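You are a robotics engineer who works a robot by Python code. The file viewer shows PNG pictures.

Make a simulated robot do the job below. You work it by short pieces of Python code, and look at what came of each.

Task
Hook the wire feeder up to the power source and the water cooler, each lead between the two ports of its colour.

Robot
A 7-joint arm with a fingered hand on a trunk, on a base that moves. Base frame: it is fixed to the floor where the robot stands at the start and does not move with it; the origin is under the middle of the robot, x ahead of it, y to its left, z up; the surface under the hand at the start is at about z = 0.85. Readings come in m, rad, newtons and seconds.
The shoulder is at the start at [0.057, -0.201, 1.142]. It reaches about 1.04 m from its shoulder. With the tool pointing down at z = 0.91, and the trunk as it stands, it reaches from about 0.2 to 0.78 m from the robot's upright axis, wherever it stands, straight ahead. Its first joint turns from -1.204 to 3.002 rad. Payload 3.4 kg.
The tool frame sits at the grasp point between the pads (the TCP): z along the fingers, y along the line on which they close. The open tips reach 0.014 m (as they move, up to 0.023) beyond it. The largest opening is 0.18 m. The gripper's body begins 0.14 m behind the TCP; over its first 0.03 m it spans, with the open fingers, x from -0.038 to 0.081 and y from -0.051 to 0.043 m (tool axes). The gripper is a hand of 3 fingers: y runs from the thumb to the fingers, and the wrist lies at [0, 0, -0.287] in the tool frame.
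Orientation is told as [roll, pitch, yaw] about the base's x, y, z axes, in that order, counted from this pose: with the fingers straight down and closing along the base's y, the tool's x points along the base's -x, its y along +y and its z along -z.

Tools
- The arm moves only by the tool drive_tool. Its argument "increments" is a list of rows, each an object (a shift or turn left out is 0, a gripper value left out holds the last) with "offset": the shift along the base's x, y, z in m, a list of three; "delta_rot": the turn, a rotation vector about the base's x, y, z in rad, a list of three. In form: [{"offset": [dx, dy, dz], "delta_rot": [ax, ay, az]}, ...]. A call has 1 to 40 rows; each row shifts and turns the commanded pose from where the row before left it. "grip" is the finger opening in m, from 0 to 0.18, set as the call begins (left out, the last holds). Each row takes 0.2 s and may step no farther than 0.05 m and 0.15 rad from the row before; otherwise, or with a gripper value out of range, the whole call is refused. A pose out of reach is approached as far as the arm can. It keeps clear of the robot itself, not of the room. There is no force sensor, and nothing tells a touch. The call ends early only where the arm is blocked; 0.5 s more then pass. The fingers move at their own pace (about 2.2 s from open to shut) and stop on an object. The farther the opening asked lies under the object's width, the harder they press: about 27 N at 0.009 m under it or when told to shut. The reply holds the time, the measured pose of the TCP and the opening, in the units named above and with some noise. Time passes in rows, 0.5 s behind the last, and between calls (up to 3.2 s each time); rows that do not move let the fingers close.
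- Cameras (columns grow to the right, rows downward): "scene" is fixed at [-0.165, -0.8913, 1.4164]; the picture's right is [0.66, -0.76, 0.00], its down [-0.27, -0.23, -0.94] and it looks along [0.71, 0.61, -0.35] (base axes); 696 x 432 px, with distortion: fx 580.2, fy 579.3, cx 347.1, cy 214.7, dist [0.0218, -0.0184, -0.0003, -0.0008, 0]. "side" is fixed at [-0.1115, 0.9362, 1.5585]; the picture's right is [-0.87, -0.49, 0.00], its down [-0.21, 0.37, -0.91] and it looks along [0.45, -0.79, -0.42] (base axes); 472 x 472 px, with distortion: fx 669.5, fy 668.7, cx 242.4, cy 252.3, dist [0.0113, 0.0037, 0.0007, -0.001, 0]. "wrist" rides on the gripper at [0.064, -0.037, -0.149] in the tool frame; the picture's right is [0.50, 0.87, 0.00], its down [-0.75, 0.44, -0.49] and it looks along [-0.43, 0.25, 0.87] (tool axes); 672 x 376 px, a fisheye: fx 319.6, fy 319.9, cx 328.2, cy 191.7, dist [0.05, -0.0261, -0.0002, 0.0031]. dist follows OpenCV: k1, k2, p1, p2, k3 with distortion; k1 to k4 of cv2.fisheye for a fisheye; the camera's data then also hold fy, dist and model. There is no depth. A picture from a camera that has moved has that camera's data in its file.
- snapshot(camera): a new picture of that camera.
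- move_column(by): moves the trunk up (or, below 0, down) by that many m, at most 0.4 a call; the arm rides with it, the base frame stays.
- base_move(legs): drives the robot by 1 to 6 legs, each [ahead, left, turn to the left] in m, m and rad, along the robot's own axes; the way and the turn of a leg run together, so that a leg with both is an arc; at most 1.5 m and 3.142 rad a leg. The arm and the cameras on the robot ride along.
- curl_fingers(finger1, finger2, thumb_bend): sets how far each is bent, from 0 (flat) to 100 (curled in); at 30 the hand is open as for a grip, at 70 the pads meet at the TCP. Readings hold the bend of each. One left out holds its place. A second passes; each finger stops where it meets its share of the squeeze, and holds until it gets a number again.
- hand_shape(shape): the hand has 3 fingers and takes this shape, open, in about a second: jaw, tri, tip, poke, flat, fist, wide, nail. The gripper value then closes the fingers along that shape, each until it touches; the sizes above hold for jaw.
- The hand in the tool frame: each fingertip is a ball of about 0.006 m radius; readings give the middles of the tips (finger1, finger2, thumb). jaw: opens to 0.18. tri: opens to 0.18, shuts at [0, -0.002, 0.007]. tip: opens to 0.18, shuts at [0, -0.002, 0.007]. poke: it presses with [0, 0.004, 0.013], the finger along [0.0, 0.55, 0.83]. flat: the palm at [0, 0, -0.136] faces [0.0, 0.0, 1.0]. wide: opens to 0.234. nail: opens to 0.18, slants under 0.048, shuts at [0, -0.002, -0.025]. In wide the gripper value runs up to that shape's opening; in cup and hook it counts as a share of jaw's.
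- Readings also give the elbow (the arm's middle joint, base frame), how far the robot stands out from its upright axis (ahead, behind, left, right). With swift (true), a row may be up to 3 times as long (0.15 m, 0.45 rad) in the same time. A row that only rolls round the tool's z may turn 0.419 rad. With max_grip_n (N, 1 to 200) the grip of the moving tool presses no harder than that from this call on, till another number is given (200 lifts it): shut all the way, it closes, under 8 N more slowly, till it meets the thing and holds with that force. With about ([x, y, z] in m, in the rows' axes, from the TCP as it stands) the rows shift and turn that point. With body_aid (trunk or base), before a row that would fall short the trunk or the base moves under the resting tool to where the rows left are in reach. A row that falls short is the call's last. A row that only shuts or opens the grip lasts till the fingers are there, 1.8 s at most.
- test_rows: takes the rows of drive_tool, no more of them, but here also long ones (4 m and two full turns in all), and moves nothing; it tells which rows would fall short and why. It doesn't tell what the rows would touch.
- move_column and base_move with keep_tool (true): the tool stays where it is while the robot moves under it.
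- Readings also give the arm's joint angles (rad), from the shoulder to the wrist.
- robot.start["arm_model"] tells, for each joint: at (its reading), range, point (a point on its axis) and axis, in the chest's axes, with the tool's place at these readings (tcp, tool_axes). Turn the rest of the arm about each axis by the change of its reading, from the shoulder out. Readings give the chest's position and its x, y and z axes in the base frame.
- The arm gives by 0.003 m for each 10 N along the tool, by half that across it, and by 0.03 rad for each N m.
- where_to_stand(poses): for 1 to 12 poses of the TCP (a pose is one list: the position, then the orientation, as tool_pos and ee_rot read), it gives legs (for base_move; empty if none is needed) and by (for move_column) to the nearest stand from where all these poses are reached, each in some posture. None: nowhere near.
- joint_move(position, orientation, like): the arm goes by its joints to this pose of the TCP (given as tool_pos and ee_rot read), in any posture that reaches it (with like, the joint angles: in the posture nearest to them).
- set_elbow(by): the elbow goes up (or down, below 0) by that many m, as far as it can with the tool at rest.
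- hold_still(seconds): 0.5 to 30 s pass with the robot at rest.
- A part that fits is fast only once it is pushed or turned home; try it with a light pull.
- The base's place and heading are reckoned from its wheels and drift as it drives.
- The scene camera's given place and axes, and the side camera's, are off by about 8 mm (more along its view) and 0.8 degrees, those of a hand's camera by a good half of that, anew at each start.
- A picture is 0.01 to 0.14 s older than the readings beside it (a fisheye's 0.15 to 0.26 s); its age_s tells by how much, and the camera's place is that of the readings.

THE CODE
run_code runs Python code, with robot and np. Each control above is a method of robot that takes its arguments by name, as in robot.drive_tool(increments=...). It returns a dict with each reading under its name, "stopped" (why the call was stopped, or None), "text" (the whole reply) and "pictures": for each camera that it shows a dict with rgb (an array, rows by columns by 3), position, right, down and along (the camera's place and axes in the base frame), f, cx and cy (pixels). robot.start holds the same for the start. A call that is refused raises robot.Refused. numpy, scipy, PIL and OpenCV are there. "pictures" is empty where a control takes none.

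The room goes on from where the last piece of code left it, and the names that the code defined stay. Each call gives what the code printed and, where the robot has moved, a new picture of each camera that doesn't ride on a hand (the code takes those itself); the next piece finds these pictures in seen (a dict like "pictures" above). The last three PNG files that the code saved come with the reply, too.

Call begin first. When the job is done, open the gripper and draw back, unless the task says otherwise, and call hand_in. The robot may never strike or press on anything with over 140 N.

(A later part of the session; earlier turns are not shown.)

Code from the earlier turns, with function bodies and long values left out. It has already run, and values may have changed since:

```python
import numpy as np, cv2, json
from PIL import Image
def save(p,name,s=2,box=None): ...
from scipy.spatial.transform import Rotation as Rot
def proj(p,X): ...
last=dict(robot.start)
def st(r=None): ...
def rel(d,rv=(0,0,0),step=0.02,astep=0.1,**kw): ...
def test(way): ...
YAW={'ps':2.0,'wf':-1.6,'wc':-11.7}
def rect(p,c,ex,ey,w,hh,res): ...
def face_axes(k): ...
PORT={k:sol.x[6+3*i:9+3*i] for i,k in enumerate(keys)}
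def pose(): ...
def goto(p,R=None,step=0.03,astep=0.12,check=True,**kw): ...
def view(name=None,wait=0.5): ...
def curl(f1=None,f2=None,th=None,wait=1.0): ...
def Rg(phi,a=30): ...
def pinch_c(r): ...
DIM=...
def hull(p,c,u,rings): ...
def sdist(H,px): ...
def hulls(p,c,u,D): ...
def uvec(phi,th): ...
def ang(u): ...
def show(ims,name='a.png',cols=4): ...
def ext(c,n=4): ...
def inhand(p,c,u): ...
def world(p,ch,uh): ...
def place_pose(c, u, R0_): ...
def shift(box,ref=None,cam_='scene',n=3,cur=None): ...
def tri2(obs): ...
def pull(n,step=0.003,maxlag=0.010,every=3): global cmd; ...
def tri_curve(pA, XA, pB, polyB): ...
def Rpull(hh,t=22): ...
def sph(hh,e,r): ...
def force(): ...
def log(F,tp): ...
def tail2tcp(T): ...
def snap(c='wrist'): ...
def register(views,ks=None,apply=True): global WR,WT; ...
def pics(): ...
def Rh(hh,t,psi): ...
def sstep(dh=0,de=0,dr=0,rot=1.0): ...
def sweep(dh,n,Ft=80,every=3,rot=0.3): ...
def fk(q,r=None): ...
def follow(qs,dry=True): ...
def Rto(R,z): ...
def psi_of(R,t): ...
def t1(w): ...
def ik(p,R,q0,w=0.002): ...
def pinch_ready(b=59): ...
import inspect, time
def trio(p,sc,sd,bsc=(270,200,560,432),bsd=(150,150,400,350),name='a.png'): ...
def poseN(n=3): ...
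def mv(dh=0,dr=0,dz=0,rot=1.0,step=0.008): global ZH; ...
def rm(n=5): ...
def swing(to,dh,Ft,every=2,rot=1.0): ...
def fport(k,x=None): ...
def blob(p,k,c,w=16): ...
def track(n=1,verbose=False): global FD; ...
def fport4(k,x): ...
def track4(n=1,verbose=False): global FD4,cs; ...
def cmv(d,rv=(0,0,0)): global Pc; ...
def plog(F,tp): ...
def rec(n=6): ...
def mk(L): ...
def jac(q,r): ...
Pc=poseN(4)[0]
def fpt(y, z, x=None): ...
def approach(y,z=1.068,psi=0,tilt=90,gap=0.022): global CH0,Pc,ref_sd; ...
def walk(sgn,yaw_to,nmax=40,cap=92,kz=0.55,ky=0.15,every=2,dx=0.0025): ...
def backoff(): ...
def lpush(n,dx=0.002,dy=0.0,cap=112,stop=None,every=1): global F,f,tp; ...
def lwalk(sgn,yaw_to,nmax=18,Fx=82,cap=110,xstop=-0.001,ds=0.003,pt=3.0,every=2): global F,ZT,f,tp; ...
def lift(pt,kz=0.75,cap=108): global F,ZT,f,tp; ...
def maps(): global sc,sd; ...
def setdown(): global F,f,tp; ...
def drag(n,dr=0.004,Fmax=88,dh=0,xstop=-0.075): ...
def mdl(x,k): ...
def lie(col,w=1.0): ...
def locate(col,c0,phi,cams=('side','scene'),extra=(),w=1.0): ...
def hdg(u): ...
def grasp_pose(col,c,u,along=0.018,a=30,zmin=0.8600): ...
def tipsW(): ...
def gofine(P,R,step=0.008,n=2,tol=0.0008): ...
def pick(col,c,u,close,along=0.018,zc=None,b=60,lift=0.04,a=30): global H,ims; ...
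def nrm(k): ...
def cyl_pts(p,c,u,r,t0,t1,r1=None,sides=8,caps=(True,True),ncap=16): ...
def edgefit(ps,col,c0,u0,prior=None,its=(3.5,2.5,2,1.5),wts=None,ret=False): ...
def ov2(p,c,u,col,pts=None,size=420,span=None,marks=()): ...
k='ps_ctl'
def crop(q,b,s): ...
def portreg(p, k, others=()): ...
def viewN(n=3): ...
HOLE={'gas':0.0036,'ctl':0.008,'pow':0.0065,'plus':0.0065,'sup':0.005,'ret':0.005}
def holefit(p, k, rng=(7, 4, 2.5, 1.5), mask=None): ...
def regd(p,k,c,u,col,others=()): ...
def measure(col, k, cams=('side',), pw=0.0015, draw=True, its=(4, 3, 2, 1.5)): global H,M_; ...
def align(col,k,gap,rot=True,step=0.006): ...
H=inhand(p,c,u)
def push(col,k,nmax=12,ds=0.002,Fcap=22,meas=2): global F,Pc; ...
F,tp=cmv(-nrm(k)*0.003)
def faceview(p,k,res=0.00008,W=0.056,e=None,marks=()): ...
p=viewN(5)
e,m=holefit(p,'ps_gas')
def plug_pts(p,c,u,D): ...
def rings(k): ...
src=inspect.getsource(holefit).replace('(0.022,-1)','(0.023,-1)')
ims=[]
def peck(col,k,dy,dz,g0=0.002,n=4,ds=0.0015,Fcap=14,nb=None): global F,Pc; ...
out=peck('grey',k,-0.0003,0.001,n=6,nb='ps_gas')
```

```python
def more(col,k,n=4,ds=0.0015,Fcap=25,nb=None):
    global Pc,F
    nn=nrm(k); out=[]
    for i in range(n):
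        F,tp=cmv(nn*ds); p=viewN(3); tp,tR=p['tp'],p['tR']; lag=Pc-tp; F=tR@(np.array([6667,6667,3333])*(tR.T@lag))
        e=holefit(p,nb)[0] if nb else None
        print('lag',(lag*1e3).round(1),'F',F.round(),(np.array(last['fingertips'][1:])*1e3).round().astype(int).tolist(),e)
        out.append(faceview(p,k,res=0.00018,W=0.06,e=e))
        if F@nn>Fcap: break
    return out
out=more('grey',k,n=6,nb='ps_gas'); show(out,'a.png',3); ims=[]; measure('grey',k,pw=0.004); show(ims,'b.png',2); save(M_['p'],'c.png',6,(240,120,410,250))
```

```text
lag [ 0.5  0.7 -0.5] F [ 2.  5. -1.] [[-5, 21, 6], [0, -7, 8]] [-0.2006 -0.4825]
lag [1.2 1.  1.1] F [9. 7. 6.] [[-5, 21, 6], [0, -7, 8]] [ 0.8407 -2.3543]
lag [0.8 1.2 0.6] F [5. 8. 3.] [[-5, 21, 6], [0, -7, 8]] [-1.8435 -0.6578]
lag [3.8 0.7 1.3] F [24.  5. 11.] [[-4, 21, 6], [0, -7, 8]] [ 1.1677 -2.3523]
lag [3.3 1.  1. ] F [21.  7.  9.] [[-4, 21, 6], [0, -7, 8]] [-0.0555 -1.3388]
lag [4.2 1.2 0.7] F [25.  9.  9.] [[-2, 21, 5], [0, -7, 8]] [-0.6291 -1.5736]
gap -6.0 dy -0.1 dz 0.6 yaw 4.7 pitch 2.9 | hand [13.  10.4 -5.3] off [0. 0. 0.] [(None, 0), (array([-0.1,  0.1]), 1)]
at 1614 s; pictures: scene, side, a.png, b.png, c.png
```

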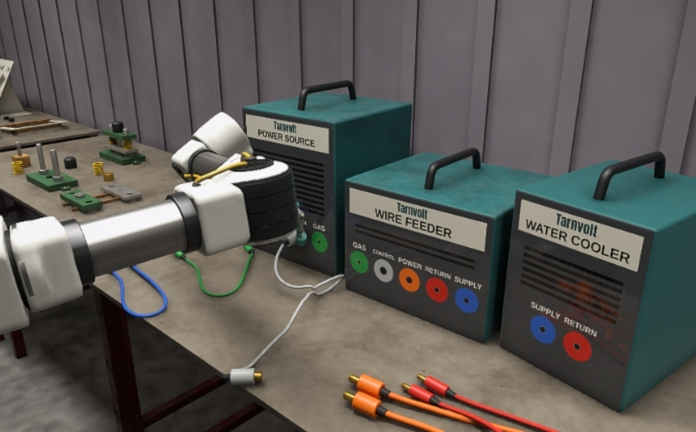

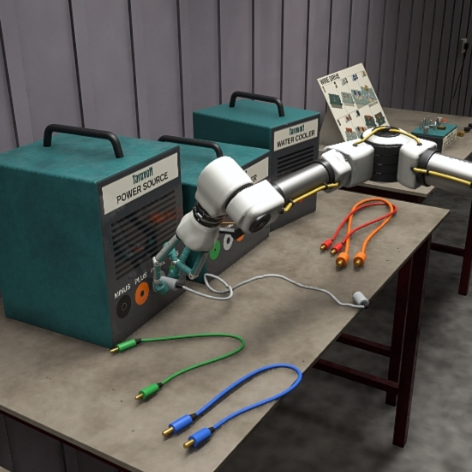

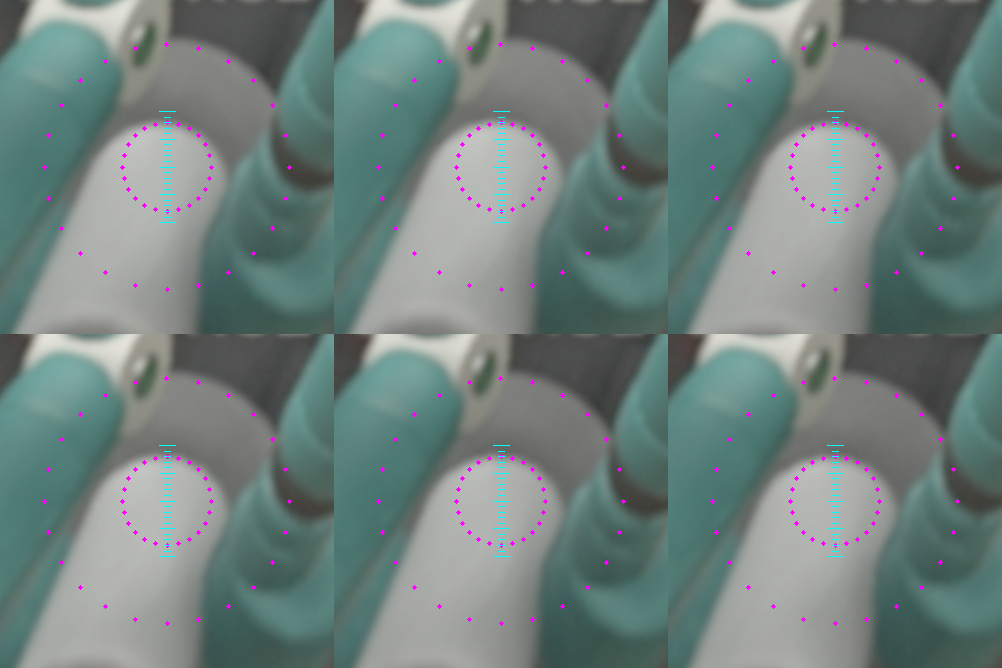

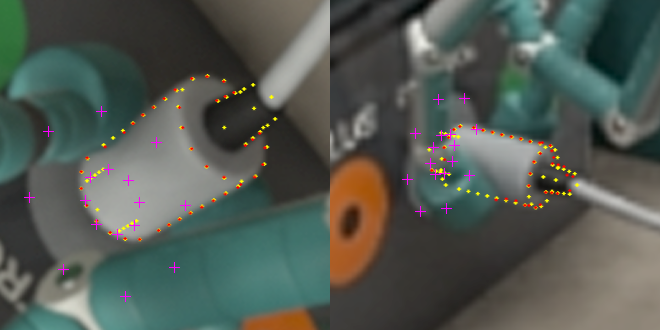

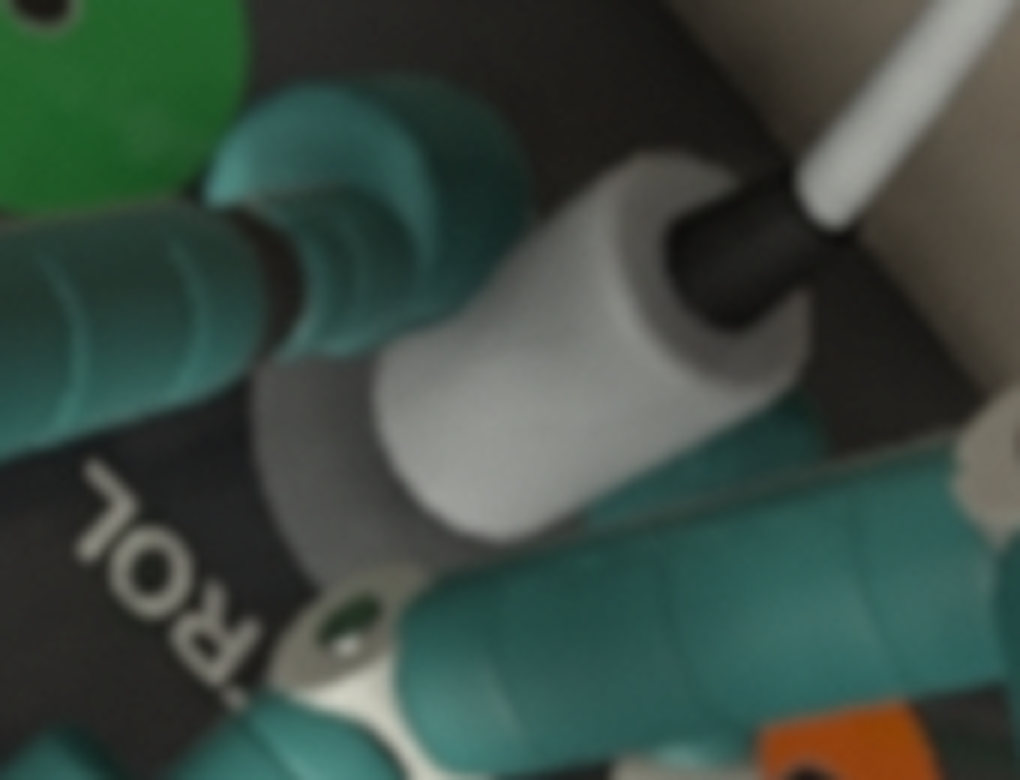

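```python
def regd(p,k,c,u,col,others=()):
    Hb=hulls(p,c,u,DIM[col]); mask=cv2.convexHull(np.vstack(Hb[:2]).astype(np.float32))[:,0].astype(float)
    if sdist(mask,mask.mean(0)[None])[0]>0: mask=mask[::-1]
    if p['model']=='fisheye':
        e,m=holefit(p,k,mask=mask)
        if m<14:
            es=[holefit(p,kk,mask=mask) for kk in PORT if kk[:2]==k[:2] and kk!=k and np.linalg.norm(PORT[kk]-PORT[k])<0.07]; es=[a for a in es if a[1]>m]
            if es: e,m=max(es,key=lambda a:a[1]); m=-m
    else:
        es=[holefit(p,kk,mask=mask) for kk in (k,)+tuple(others)]; es=[a for a in es if a[1]>=17]
        e,m=(np.median([a[0] for a in es],0),len(es)) if es else (None,0)
    q=dict(p); q['reg']=(None if e is None else e.round(1).tolist(),m)
    if e is not None: q['cx']=p['cx']+e[0]; q['cy']=p['cy']+e[1]
    return q
nn=nrm(k); lf=np.cross([0,0,1.],nn); ims=[]
F,tp=cmv(-nn*0.003); measure('grey',k,pw=0.004)
F,tp=cmv(lf*0.0015+[0,0,0.001]); measure('grey',k,pw=0.004)
show(ims,'a.png',4); print(last['fingertips'],last['bend'])
```

```text
gap -5.3 dy 0.8 dz 1.8 yaw 4.4 pitch 3.7 | hand [12.8 10.3 -4.9] off [-0.3 -0.1 -0.5] [([0.6, -0.8], -43), ([-0.1, 0.1], 1)]
gap -5.3 dy 0.3 dz 1.4 yaw 4.2 pitch 3.1 | hand [13.4  9.7 -6. ] off [-0.1  0.8  0.2] [([0.8, 1.1], -43), ([-0.1, 0.1], 1)]
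[[-0.0386, -0.0221, -0.0703], [-0.0028, 0.0204, 0.0059], [0.0004, -0.0078, 0.0081]] [100.0, 67.0, 70.0]
at 1616 s; pictures: scene, side, a.png
```

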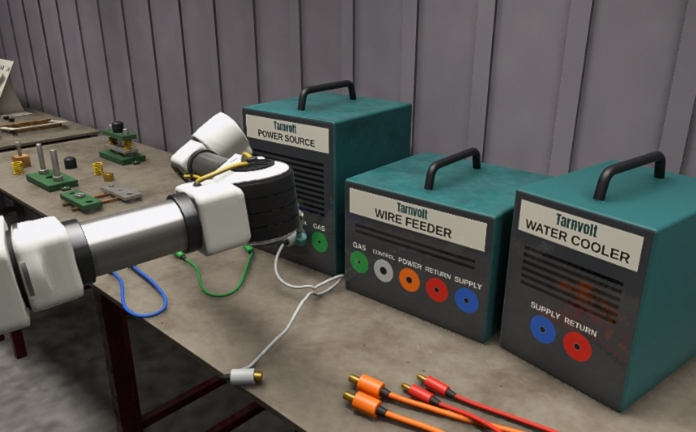

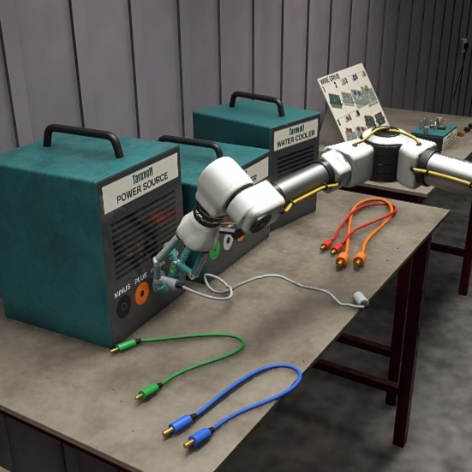

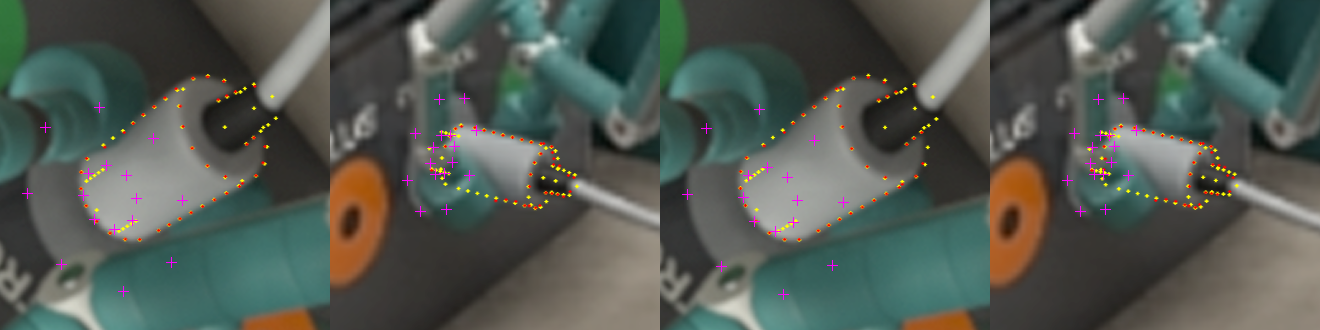

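```python
def refit(col,k,cams=('side',),yaws=(0,5,10),pitches=(0,5)):
    global H
    p=M_['p']; sib=tuple(kk for kk in PORT if kk[:2]==k[:2] and kk!=k); ps=[p]+[regd(ext(cn,4),k,M_['c'],M_['u'],col,sib) for cn in cams]; D=DIM[col]; res=[]
    mid=M_['c']+M_['u']*0.03
    for y in yaws:
        for pt in pitches:
            u0=uvec(np.radians(YAW[k[:2]]+y),np.radians(pt)); c,u,data=edgefit(ps,col,mid-0.03*u0,u0,its=(5,4,3,2,1.5),ret=True)
            sc_=sum(((abs(((proj(d[0],plug_pts(d[0],c,u,D)[0])-d[1])*d[2]).sum(1))<0.6)&d[3]).sum() for d in data)
            res.append((sc_,c,u,data)); print(y,pt,sc_,c.round(4),(ang(u)-[YAW[k[:2]],0]).round(1))
    sc_,c,u,data=max(res,key=lambda a:a[0]); H=inhand(p,c,u)
    show([ov2(d[0],c,u,col,d[1][d[3]],size=560,span=120 if d[0]['model']=='fisheye' else 50,marks=rings(k)) for d in data],'a.png',2)
refit('grey',k)
```

```text
0 0 65 [ 0.6088 -0.0439  0.9228] [4.2 3.1]
0 5 65 [ 0.6088 -0.0439  0.9228] [4.2 3.1]
5 0 65 [ 0.6088 -0.044   0.9228] [4.2 3.1]
5 5 65 [ 0.6088 -0.044   0.9228] [4.2 3.1]
10 0 57 [ 0.6087 -0.0448  0.9251] [ 5.9 -1.3]
10 5 65 [ 0.6088 -0.044   0.9228] [4.2 3.1]
at 1616 s; pictures: a.png
```

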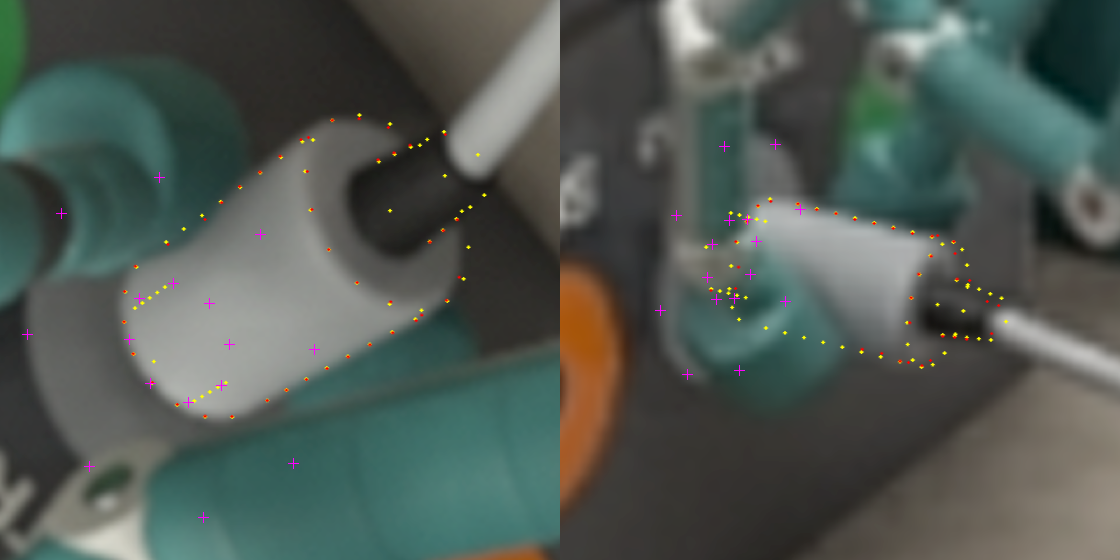

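```python
def straighten(col,k,gain=1.0):
    global Pc
    D=DIM[col]; nn=nrm(k); p=M_['p']; piv=M_['c']+M_['u']*(D['L']+D['pL']+M_['gap']*0.5); rv=np.cross(M_['u'],nn)*gain; dR=Rot.from_rotvec(rv).as_matrix()
    d=dR@(p['tp']-piv)+piv-p['tp']; F,tp=cmv(d,rv); return F
ims=[]; measure('grey',k,pw=0.003,draw=False)
print(straighten('grey',k).round()); measure('grey',k,pw=0.003)
if abs(M_['yaw'])>1.5 or abs(M_['pitch'])>1.5: print(straighten('grey',k).round()); measure('grey',k,pw=0.003)
for i in range(4):
    F,tp=cmv(nn*0.002); print(F.round(),last['fingertips'][1:]); measure('grey',k,pw=0.003,draw=i%2==1)
    if F@nn>25 or abs(M_['yaw'])>4: break
show(ims,'a.png',4)
```

```text
gap -5.4 dy 0.3 dz 1.4 yaw 4.2 pitch 3.1 | hand [13.3  9.7 -6. ] off [-0.1  0.7  0.2] [([0.7, 1.0], -42), ([-0.1, 0.1], 1)]
[17.  4. 11.]
gap -6.3 dy 0.1 dz 1.1 yaw 0.4 pitch -0.7 | hand [13.5  9.  -6.6] off [-0.6  0.1 -0.7] [([1.2, -0.9], -44), ([-0.1, 0.1], 1)]
[19. 11. 11.] [[-0.0027, 0.0208, 0.0049], [0.0004, -0.0078, 0.0081]]
gap -6.0 dy 0.3 dz 1.3 yaw 0.7 pitch -1.2 | hand [13.7  9.2 -6.5] off [-0.5 -0.6 -0.8] [([0.3, -1.8], -43), ([-0.1, 0.1], 1)]
[23.  8.  7.] [[-0.0021, 0.0199, 0.0053], [0.0004, -0.0082, 0.0086]]
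gap -6.2 dy 0.4 dz 1.4 yaw 2.1 pitch -1.6 | hand [14.3  8.4 -6.4] off [-0.   0.2  0.1] [([0.2, 0.3], -42), ([-0.1, 0.1], 1)]
[24. 14. 14.] [[0.0006, 0.0204, 0.0048], [0.0002, -0.0095, 0.0084]]
gap -7.1 dy 0.3 dz 1.0 yaw 3.7 pitch -0.0 | hand [16.6  7.7 -6.7] off [-0.6 -0.4 -0.8] [([0.7, -1.6], -43), ([-0.1, 0.1], 1)]
[30. 10. 14.] [[0.001, 0.0204, 0.004], [0.0002, -0.0095, 0.0084]]
gap -6.8 dy 0.4 dz 1.4 yaw 4.0 pitch 0.5 | hand [17.7  7.6 -7. ] off [-0.4 -0.1 -0.5] [([0.6, -0.9], -44), ([-0.1, 0.1], 1)]
at 1622 s; pictures: scene, side, a.png
```

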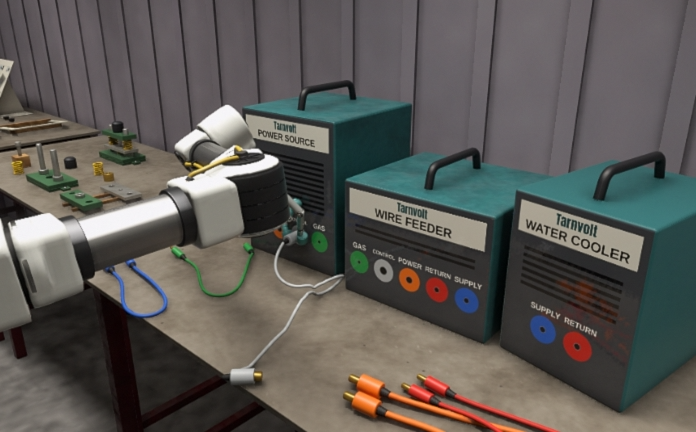

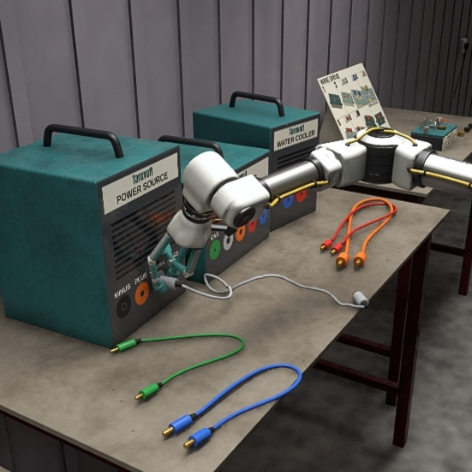

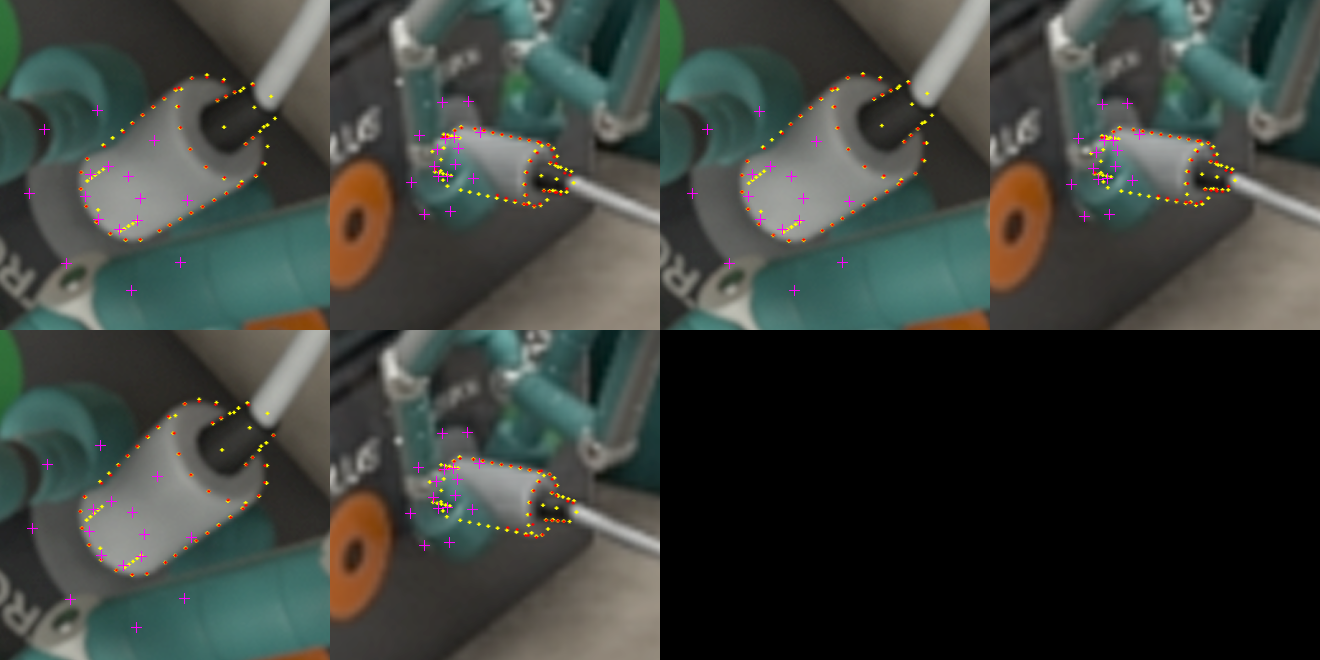

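```python
ims=[]
for i in range(4):
    F,tp=cmv(-nn*0.002); print(F.round(),last['fingertips'][1:]); measure('grey',k,pw=0.003,draw=i%2==1)
    if M_['gap']>-0.0052: break
show(ims,'a.png',4)
```

```text
[19.  9. 12.] [[0.001, 0.0204, 0.004], [0.0002, -0.0095, 0.0084]]
gap -6.8 dy 0.5 dz 1.4 yaw 4.0 pitch 0.6 | hand [17.3  7.4 -6.7] off [-0.4 -0.1 -0.5] [([0.7, -0.9], -45), ([-0.1, 0.1], 1)]
[ 3. 13.  6.] [[0.001, 0.0204, 0.004], [0.0002, -0.0095, 0.0084]]
gap -6.8 dy 0.4 dz 1.3 yaw 4.2 pitch 0.5 | hand [16.8  7.4 -6.7] off [ 0.5 -0.7  0.3] [([-1.5, -0.3], -43), ([-0.1, 0.1], 1)]
[-1.  4.  7.] [[-0.0002, 0.02, 0.0052], [0.0002, -0.0095, 0.0084]]
gap -6.9 dy 0.4 dz 1.1 yaw 4.1 pitch 0.2 | hand [16.2  7.4 -6.6] off [-0.2  0.7  0. ] [([1.0, 0.8], -42), ([-0.1, 0.1], 1)]
[-7.  6.  4.] [[-0.0002, 0.02, 0.0052], [0.0002, -0.0095, 0.0084]]
gap -6.6 dy 0.5 dz 1.4 yaw 3.1 pitch -0.7 | hand [15.2  7.6 -6.6] off [-0.2 -0.2 -0.3] [([0.1, -0.6], -42), ([-0.1, 0.1], 1)]
at 1626 s; pictures: scene, side, a.png
```

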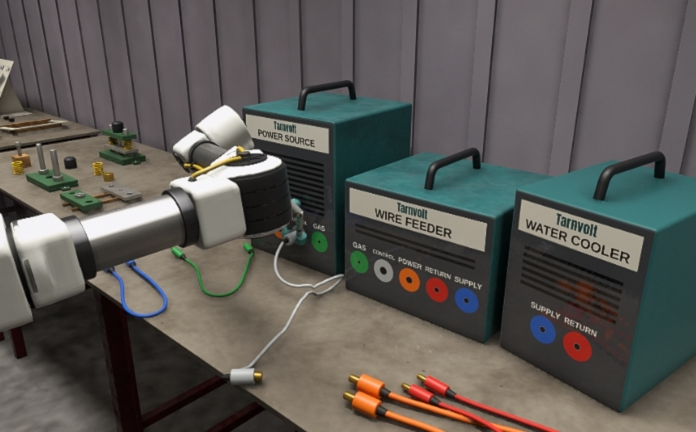

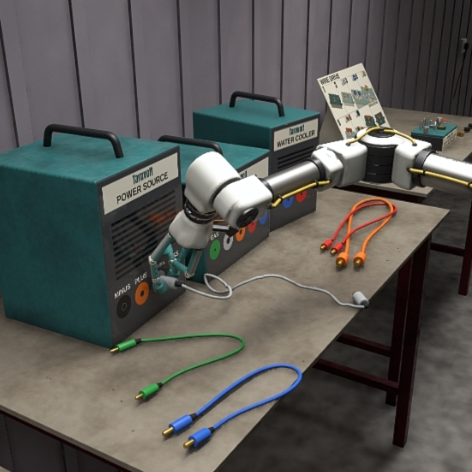

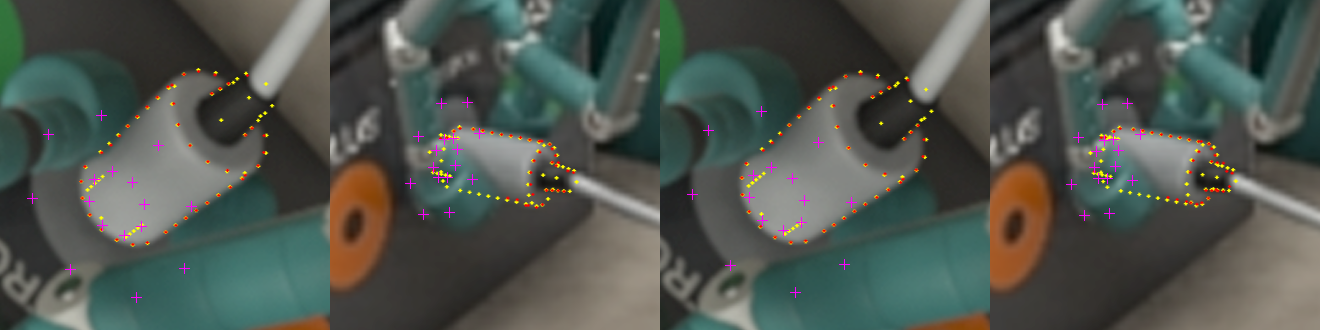

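```python
curl(None,62,62); curl(None,54,54,wait=0.5)
cW,uW=M_['c'].copy(),M_['u'].copy()
rel([-0.02,0,0.035],step=0.008)
def seat(col,k,cams=('side',),extra=(),gap0=None,draw=True,its=(4,3,2,1.5)):
    # pose of a plug that sits in port k, without the hand
    D=DIM[col]; n=nrm(k); c0=PORT[k]-n*(D['L']+(0.002 if gap0 is None else gap0)); sib=tuple(kk for kk in PORT if kk[:2]==k[:2] and kk!=k); lf=np.cross([0,0,1.],n)
    ps=[regd(q,k,c0,n,col,sib) for q in [viewN(3)]+list(extra)+[ext(cn,5) for cn in cams]]
    def prior(c,u):
        m=c+u*((PORT[k]-c)@n/(u@n))-PORT[k]; return np.r_[m@lf/0.0007,m[2]/0.0007,(u-n)/0.15]
    c,u,data=edgefit(ps,col,c0,n,prior=prior,its=its,ret=True); g=(PORT[k]-c-u*D['L'])@n
    print(k,'body to face %.1f mm, yaw %.1f pitch %.1f'%(g*1e3,hdg(u)-YAW[k[:2]],np.degrees(np.arcsin(u[2]))),[q['reg'] for q in ps])
    if draw: show([ov2(d[0],c,u,col,d[1][d[3]],size=480,span=110 if d[0]['model']=='fisheye' else 50,marks=rings(k)) for d in data],'a.png',3)
    return c,u,g
c,u,g=seat('grey',k,gap0=0.004); save(view(),'b.png',1.5)
```

```text
ps_ctl body to face 5.1 mm, yaw 1.7 pitch -1.6 [([1.9, -1.5], 19), ([-0.1, 0.2], 2)]
at 1633 s; pictures: scene, side, a.png, b.png
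```

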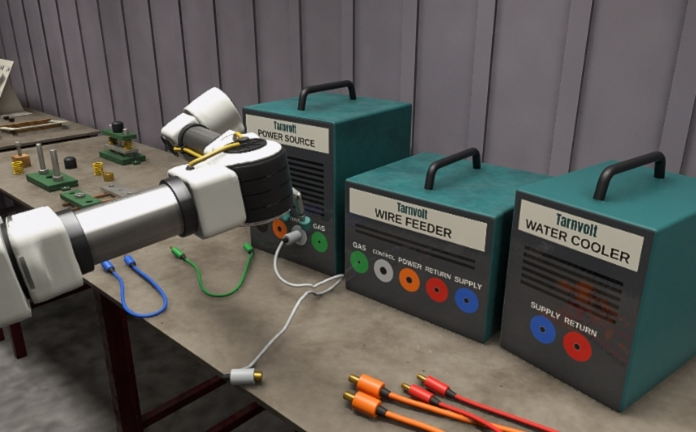

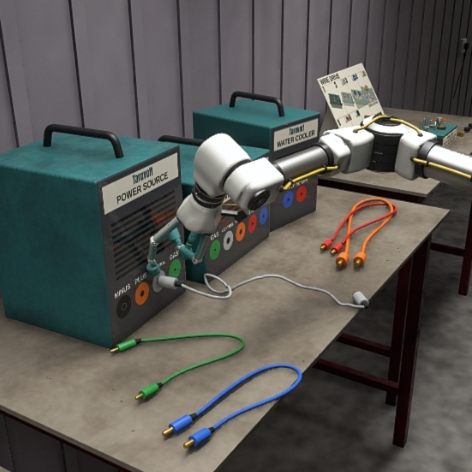

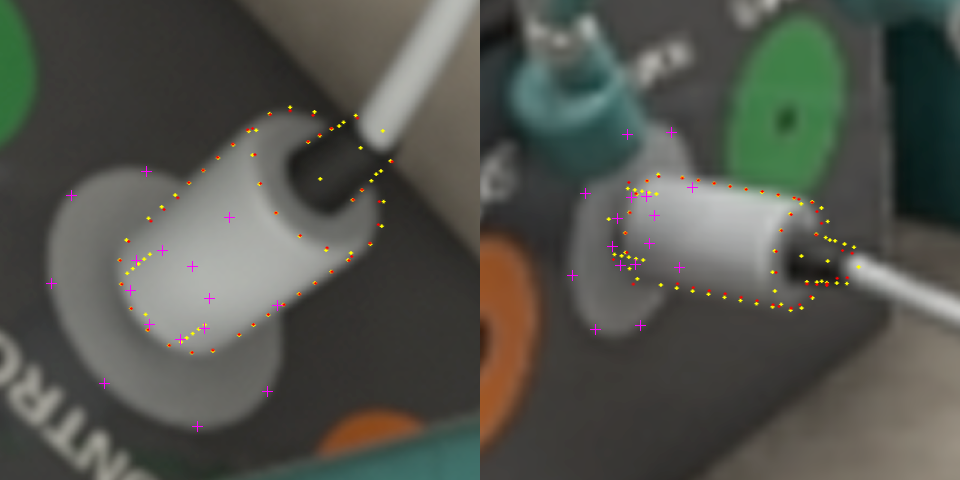

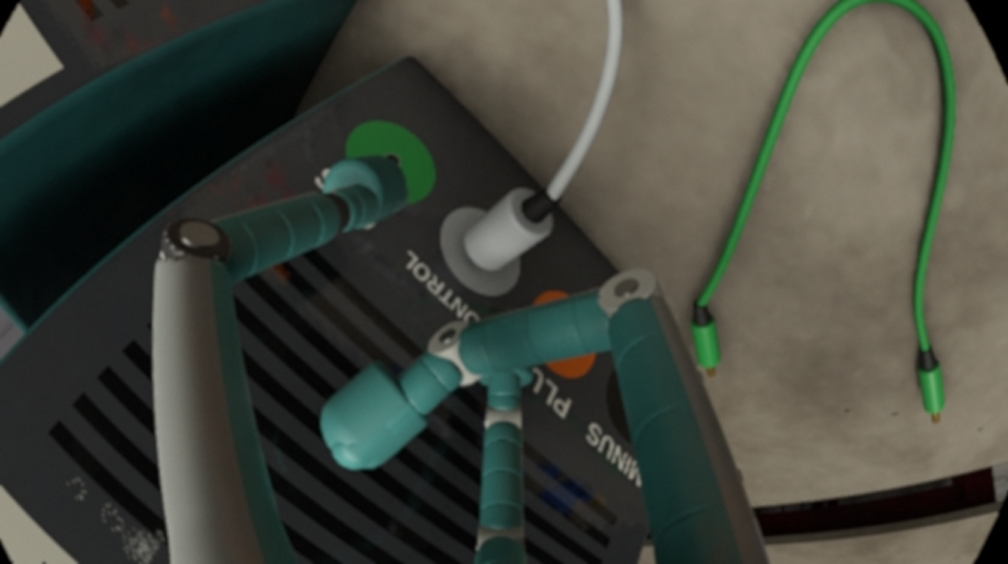

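```python
def behind(col,k,c,back=0.012,close=(68,68),dz=-0.002,b=57):
    global Pc,H,ims
    n=nrm(k); R_=Rg(YAW[k[:2]],30); G=c-n*back+[0,0,dz]; P_=G-R_@pinch_c(0.004)
    curl(None,b,b,wait=0.5)
    goto(P_+[0,0,0.015],R_,step=0.008,astep=0.08); gofine(P_,R_,step=0.005,n=1)
    p=view(); H=inhand(p,c,n); ims=[]; measure(col,k,pw=0.003)
    # centre on what the picture says
    p=M_['p']; d=(M_['c']-n*back+[0,0,dz])-R_@pinch_c(0.004)-p['tp']
    if np.linalg.norm(d)>0.001: rel(d,step=0.004); H=(H[0]-R_.T@d,H[1])
    curl(None,*close); Pc=poseN(4)[0]; measure(col,k,pw=0.003); print(last['fingertips'][1:],last['bend'])
def shove(col,k,n=6,ds=0.002,Fcap=40):
    global H
    nn=nrm(k)
    for i in range(n):
        c,u=M_['c'],M_['u']; F,tp=cmv(nn*ds); print('F',F.round(),(np.array(last['fingertips'][1:])*1e3).round().astype(int).tolist(),end=' ')
        tR=M_['p']['tR']; H=(H[0]*0.5+0.5*tR.T@(c-tp),H[1]); measure(col,k,pw=0.004,draw=i%2==1)
        if F@nn>Fcap or abs(M_['yaw'])>6 or abs(M_['pitch'])>6: break
behind('grey',k,c); shove('grey',k,n=7); show(ims,'a.png',4); save(M_['p'],'b.png',5,(240,110,420,250))
```

```text
gap -6.9 dy 0.2 dz 1.3 yaw 2.0 pitch -0.9 | hand [-14.6  -8.4  11.9] off [-0.5  0.6 -0.4] [([1.3, 0.2], 16), ([-0.1, 0.1], 1)]
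gap -5.6 dy -0.2 dz 1.6 yaw 0.3 pitch -1.5 | hand [-14.3  -7.3  10.5] off [-0.4  0.1 -0.5] [([0.9, -0.4], -48), ([-0.1, 0.1], 2)]
[[-0.0089, 0.006, 0.0068], [0.0001, -0.0102, 0.0076]] [100.0, 68.0, 68.0]
F [-2. -6. -1.] [[-10, 5, 8], [0, -12, 7]] gap -5.5 dy -0.5 dz 1.4 yaw -0.4 pitch -1.8 | hand [-12.5  -7.    9.3] off [ 0.1 -0.1  0.1] [([-0.3, -0.0], -48), ([-0.1, 0.1], 2)]
F [ 3.  6. -3.] [[-8, 6, 8], [0, -9, 8]] gap -5.0 dy -0.2 dz 1.9 yaw -0.4 pitch -1.5 | hand [-11.9  -5.3   8.9] off [ 0.1 -0.7 -0.3] [([-0.4, -1.0], -48), ([-0.1, 0.1], 2)]
F [2. 4. 4.] [[-8, 6, 8], [0, -9, 7]] gap -5.5 dy -0.4 dz 1.5 yaw -0.2 pitch -2.4 | hand [-10.3  -6.1   5.8] off [ 0.2 -1.2 -0.4] [([-0.9, -1.7], -48), ([-0.1, 0.1], 2)]
F [ 6. 13.  2.] [[-8, 8, 8], [0, -9, 5]] gap -5.5 dy -0.2 dz 1.7 yaw -1.3 pitch -2.9 | hand [-10.5  -2.9   6.2] off [-1.8 -0.6 -2.8] [([3.6, -3.6], -48), ([-0.1, 0.1], 2)]
F [25.  0. 13.] [[-9, 6, 7], [0, -7, 6]] gap -5.6 dy -1.4 dz 1.9 yaw 0.7 pitch -0.7 | hand [-9.2 -4.3  5.8] off [-0.6  1.  -0.2] [([1.6, 0.9], -47), ([-0.1, 0.1], 2)]
F [27. -4. 14.] [[-6, 4, 6], [-1, -13, 4]] gap -2.7 dy -2.1 dz 4.1 yaw -1.3 pitch -3.8 | hand [-7.4 -2.3  0.7] off [-0.2  0.5  0. ] [([0.6, 0.6], -47), ([-0.1, 0.1], 1)]
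F [33. -3. 12.] [[-10, 4, 7], [0, -12, 9]] gap -2.7 dy -6.0 dz 5.6 yaw -8.2 pitch -3.2 | hand [-9.  -4.1 -0.4] off [-1.5  0.1 -1.9] [([3.1, -2.0], -48), ([-0.1, 0.1], 2)]
at 1650 s; pictures: scene, side, a.png, b.png
```

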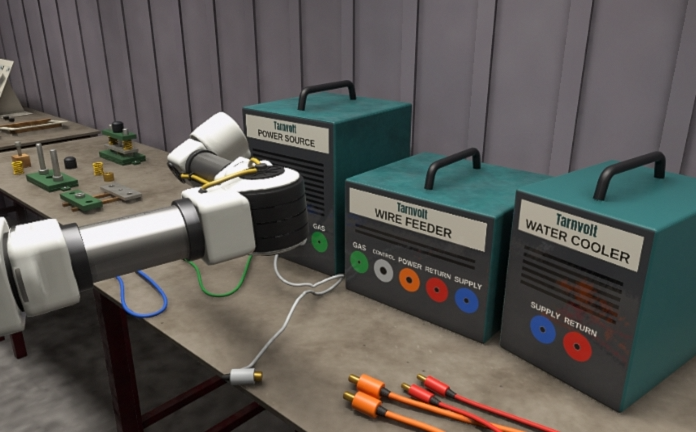

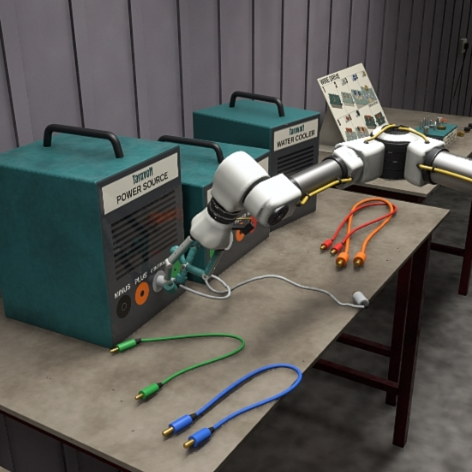

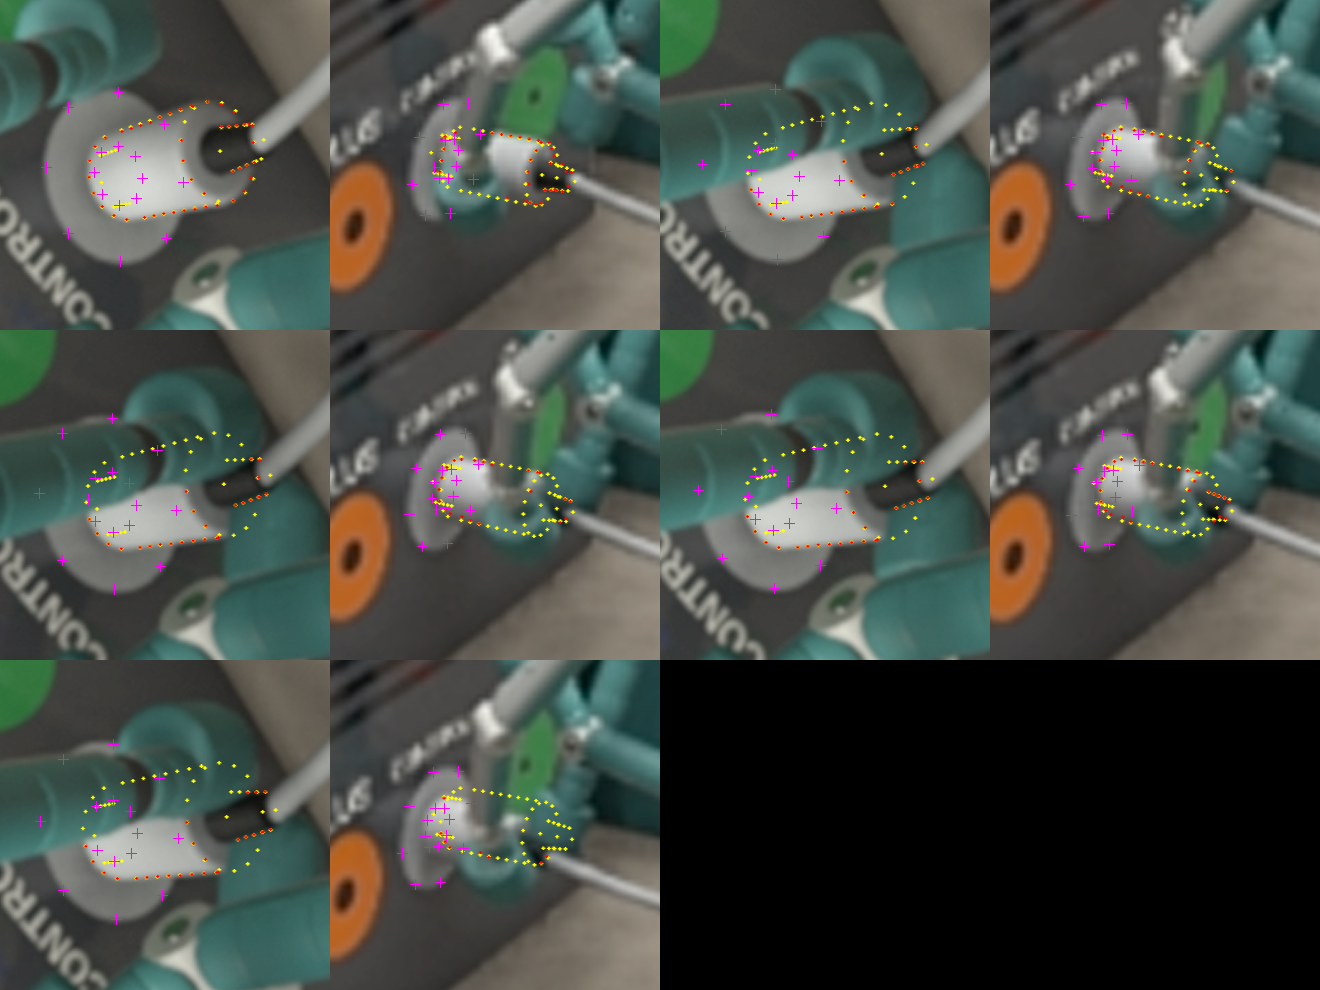

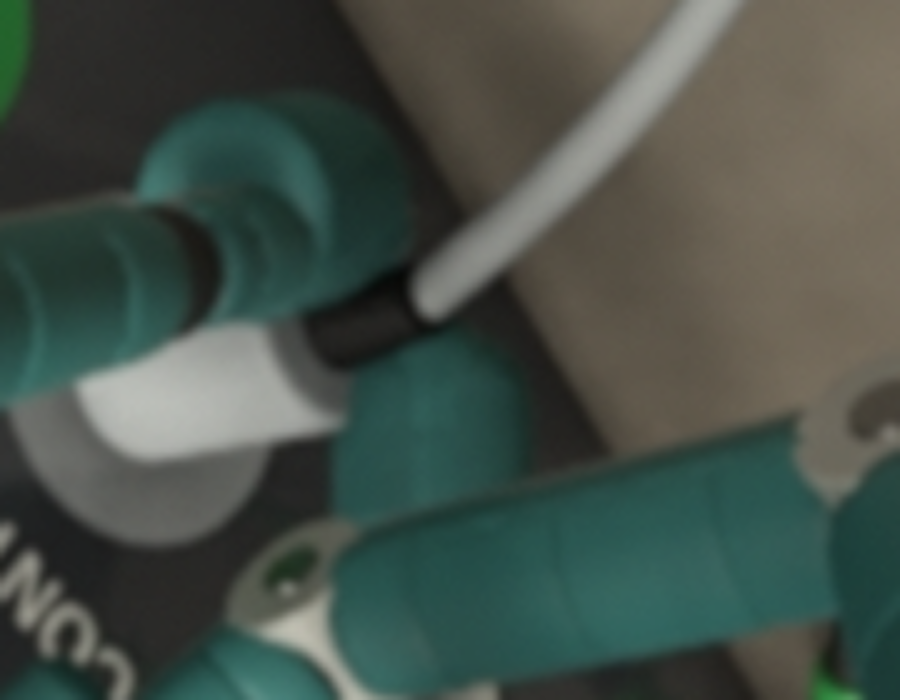

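```python
F,tp=cmv(-nn*0.005); F,tp=cmv(-nn*0.004)
curl(None,62,62); curl(None,54,54,wait=0.5)
rel([-0.01,0,0.04],step=0.008)
c,u,g=seat('grey',k,gap0=0.004)
# camera close to the face, beside the plug, looking along the face
R_=Rh(180,8,-140); camT=np.array([0.064,-0.037,-0.149]); 
P_=np.array([0.622,-0.02,1.10])-R_@camT; print(P_,t1([(pose()[0]+[-0.04,0,0.02],Rg(0,15)),(P_+[-0.04,0,0],Rh(180,8,-60)),(P_,R_)]))
```

```text
ps_ctl body to face 0.9 mm, yaw 1.8 pitch -0.6 [([0.4, -0.3], 16), ([-0.1, 0.1], 1)]
[ 0.6177 -0.0895  0.9489] every row is in reach
at 1657 s; pictures: scene, side, a.png
```

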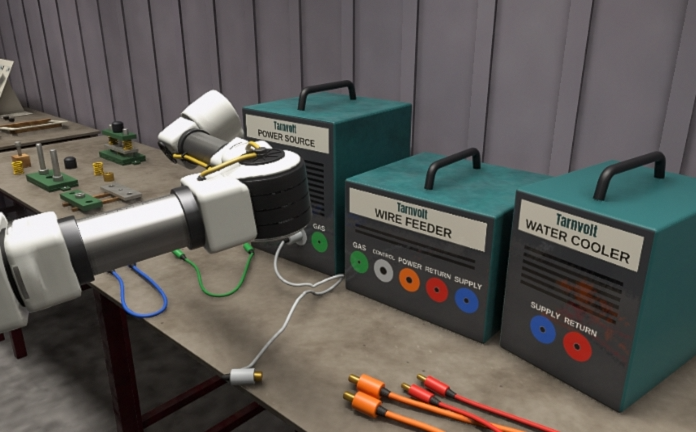

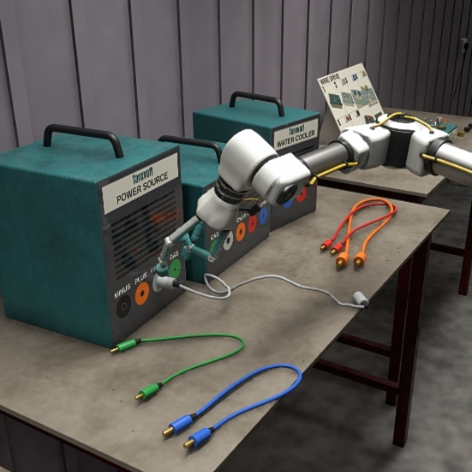

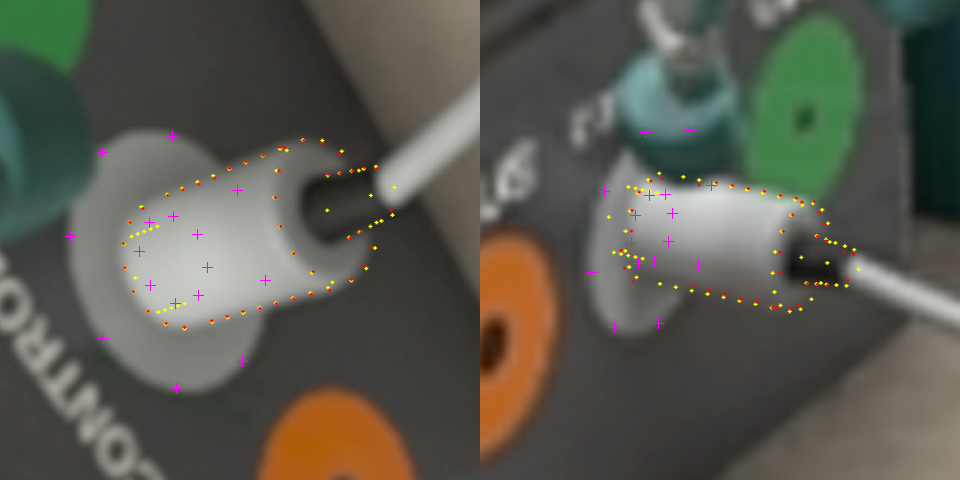

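```python
def tug(col,k,c,soft,n=4):
    global Pc
    nn=nrm(k); R_=Rg(YAW[k[:2]],30); G=c+nn*0.013+[0,0,-0.002]; P_=G-R_@pinch_c(DIM[col]['r'])
    curl(None,57,57,wait=0.5); goto(P_+[0,0,0.015],R_,step=0.008,astep=0.08); gofine(P_,R_,step=0.005,n=1)
    curl(None,soft,soft); Pc=poseN(4)[0]; print(last['bend'],last['fingertips'][1:])
    for i in range(n):
        F,tp=cmv(-nn*0.0015); print('F',F.round(),(np.array(last['fingertips'][1:])*1e3).round().astype(int).tolist())
        if F@nn<-11: break
    curl(None,58,58,wait=0.5); curl(None,54,54,wait=0.5); rel([-0.015,0,0.04],step=0.008)
    return seat(col,k)
c,u,g=tug('grey',k,c,65)
```

```text
[100.0, 65.0, 65.0] [[-0.0165, 0.0085, 0.0079], [-0.0007, -0.0175, 0.0072]]
F [-8.  6. -7.] [[-16, 8, 8], [-1, -18, 7]]
F [-14.   6.  -8.] [[-16, 8, 8], [-1, -18, 7]]
ps_ctl body to face 1.1 mm, yaw -1.5 pitch 0.1 [([-0.3, -0.9], 19), ([-0.1, 0.1], 1)]
at 1671 s; pictures: scene, side, a.png
```

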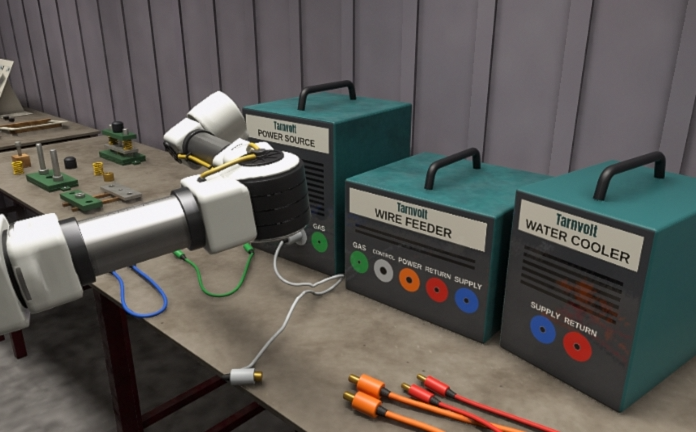

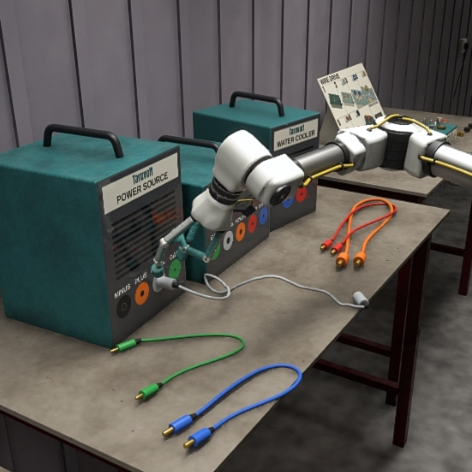

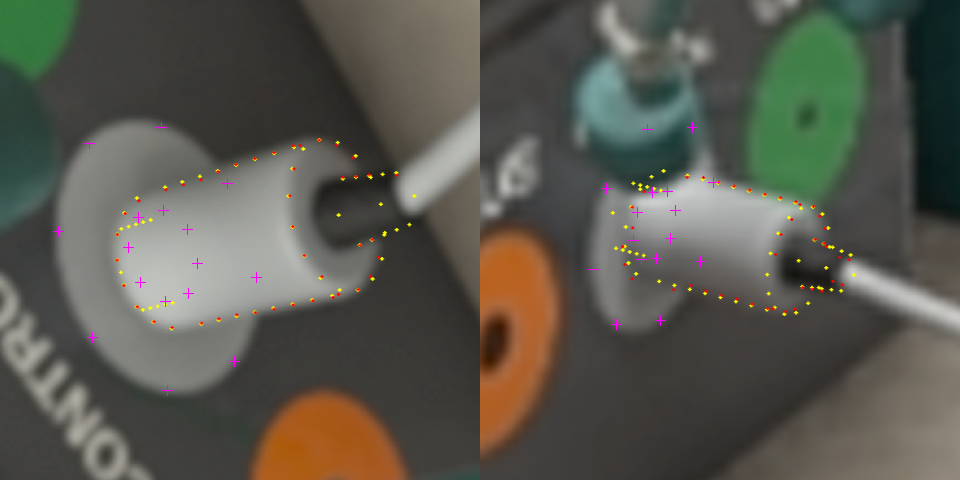

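```python
DONE={'ps_ctl':'grey'}
c=np.array([0.292,-0.255,0.8612]); u=uvec(np.radians(-50),0)
P_,R_=grasp_pose('grey',c,u)
way=[([0.52,-0.08,1.02],Rg(0,30)),([0.40,-0.2,1.0],Rg(-30,30)),(P_+[0,0,0.06],R_)]
print(test(way+[(P_,R_)])[:600])
```

```text
would fall short: row 3, 4 (row 3: joint 4 at its end (1 is at the shoulder); short by 0.093 m and 0.227 rad; another posture of the arm reaches the last pose; with body_aid the robot looks for a place from which the rows are in reach)
fingertips at the last pose, as now bent (base frame): [[0.297, -0.261, 0.944], [0.336, -0.252, 0.866], [0.281, -0.299, 0.866]]
at 1671 s; pictures: scene, side
```

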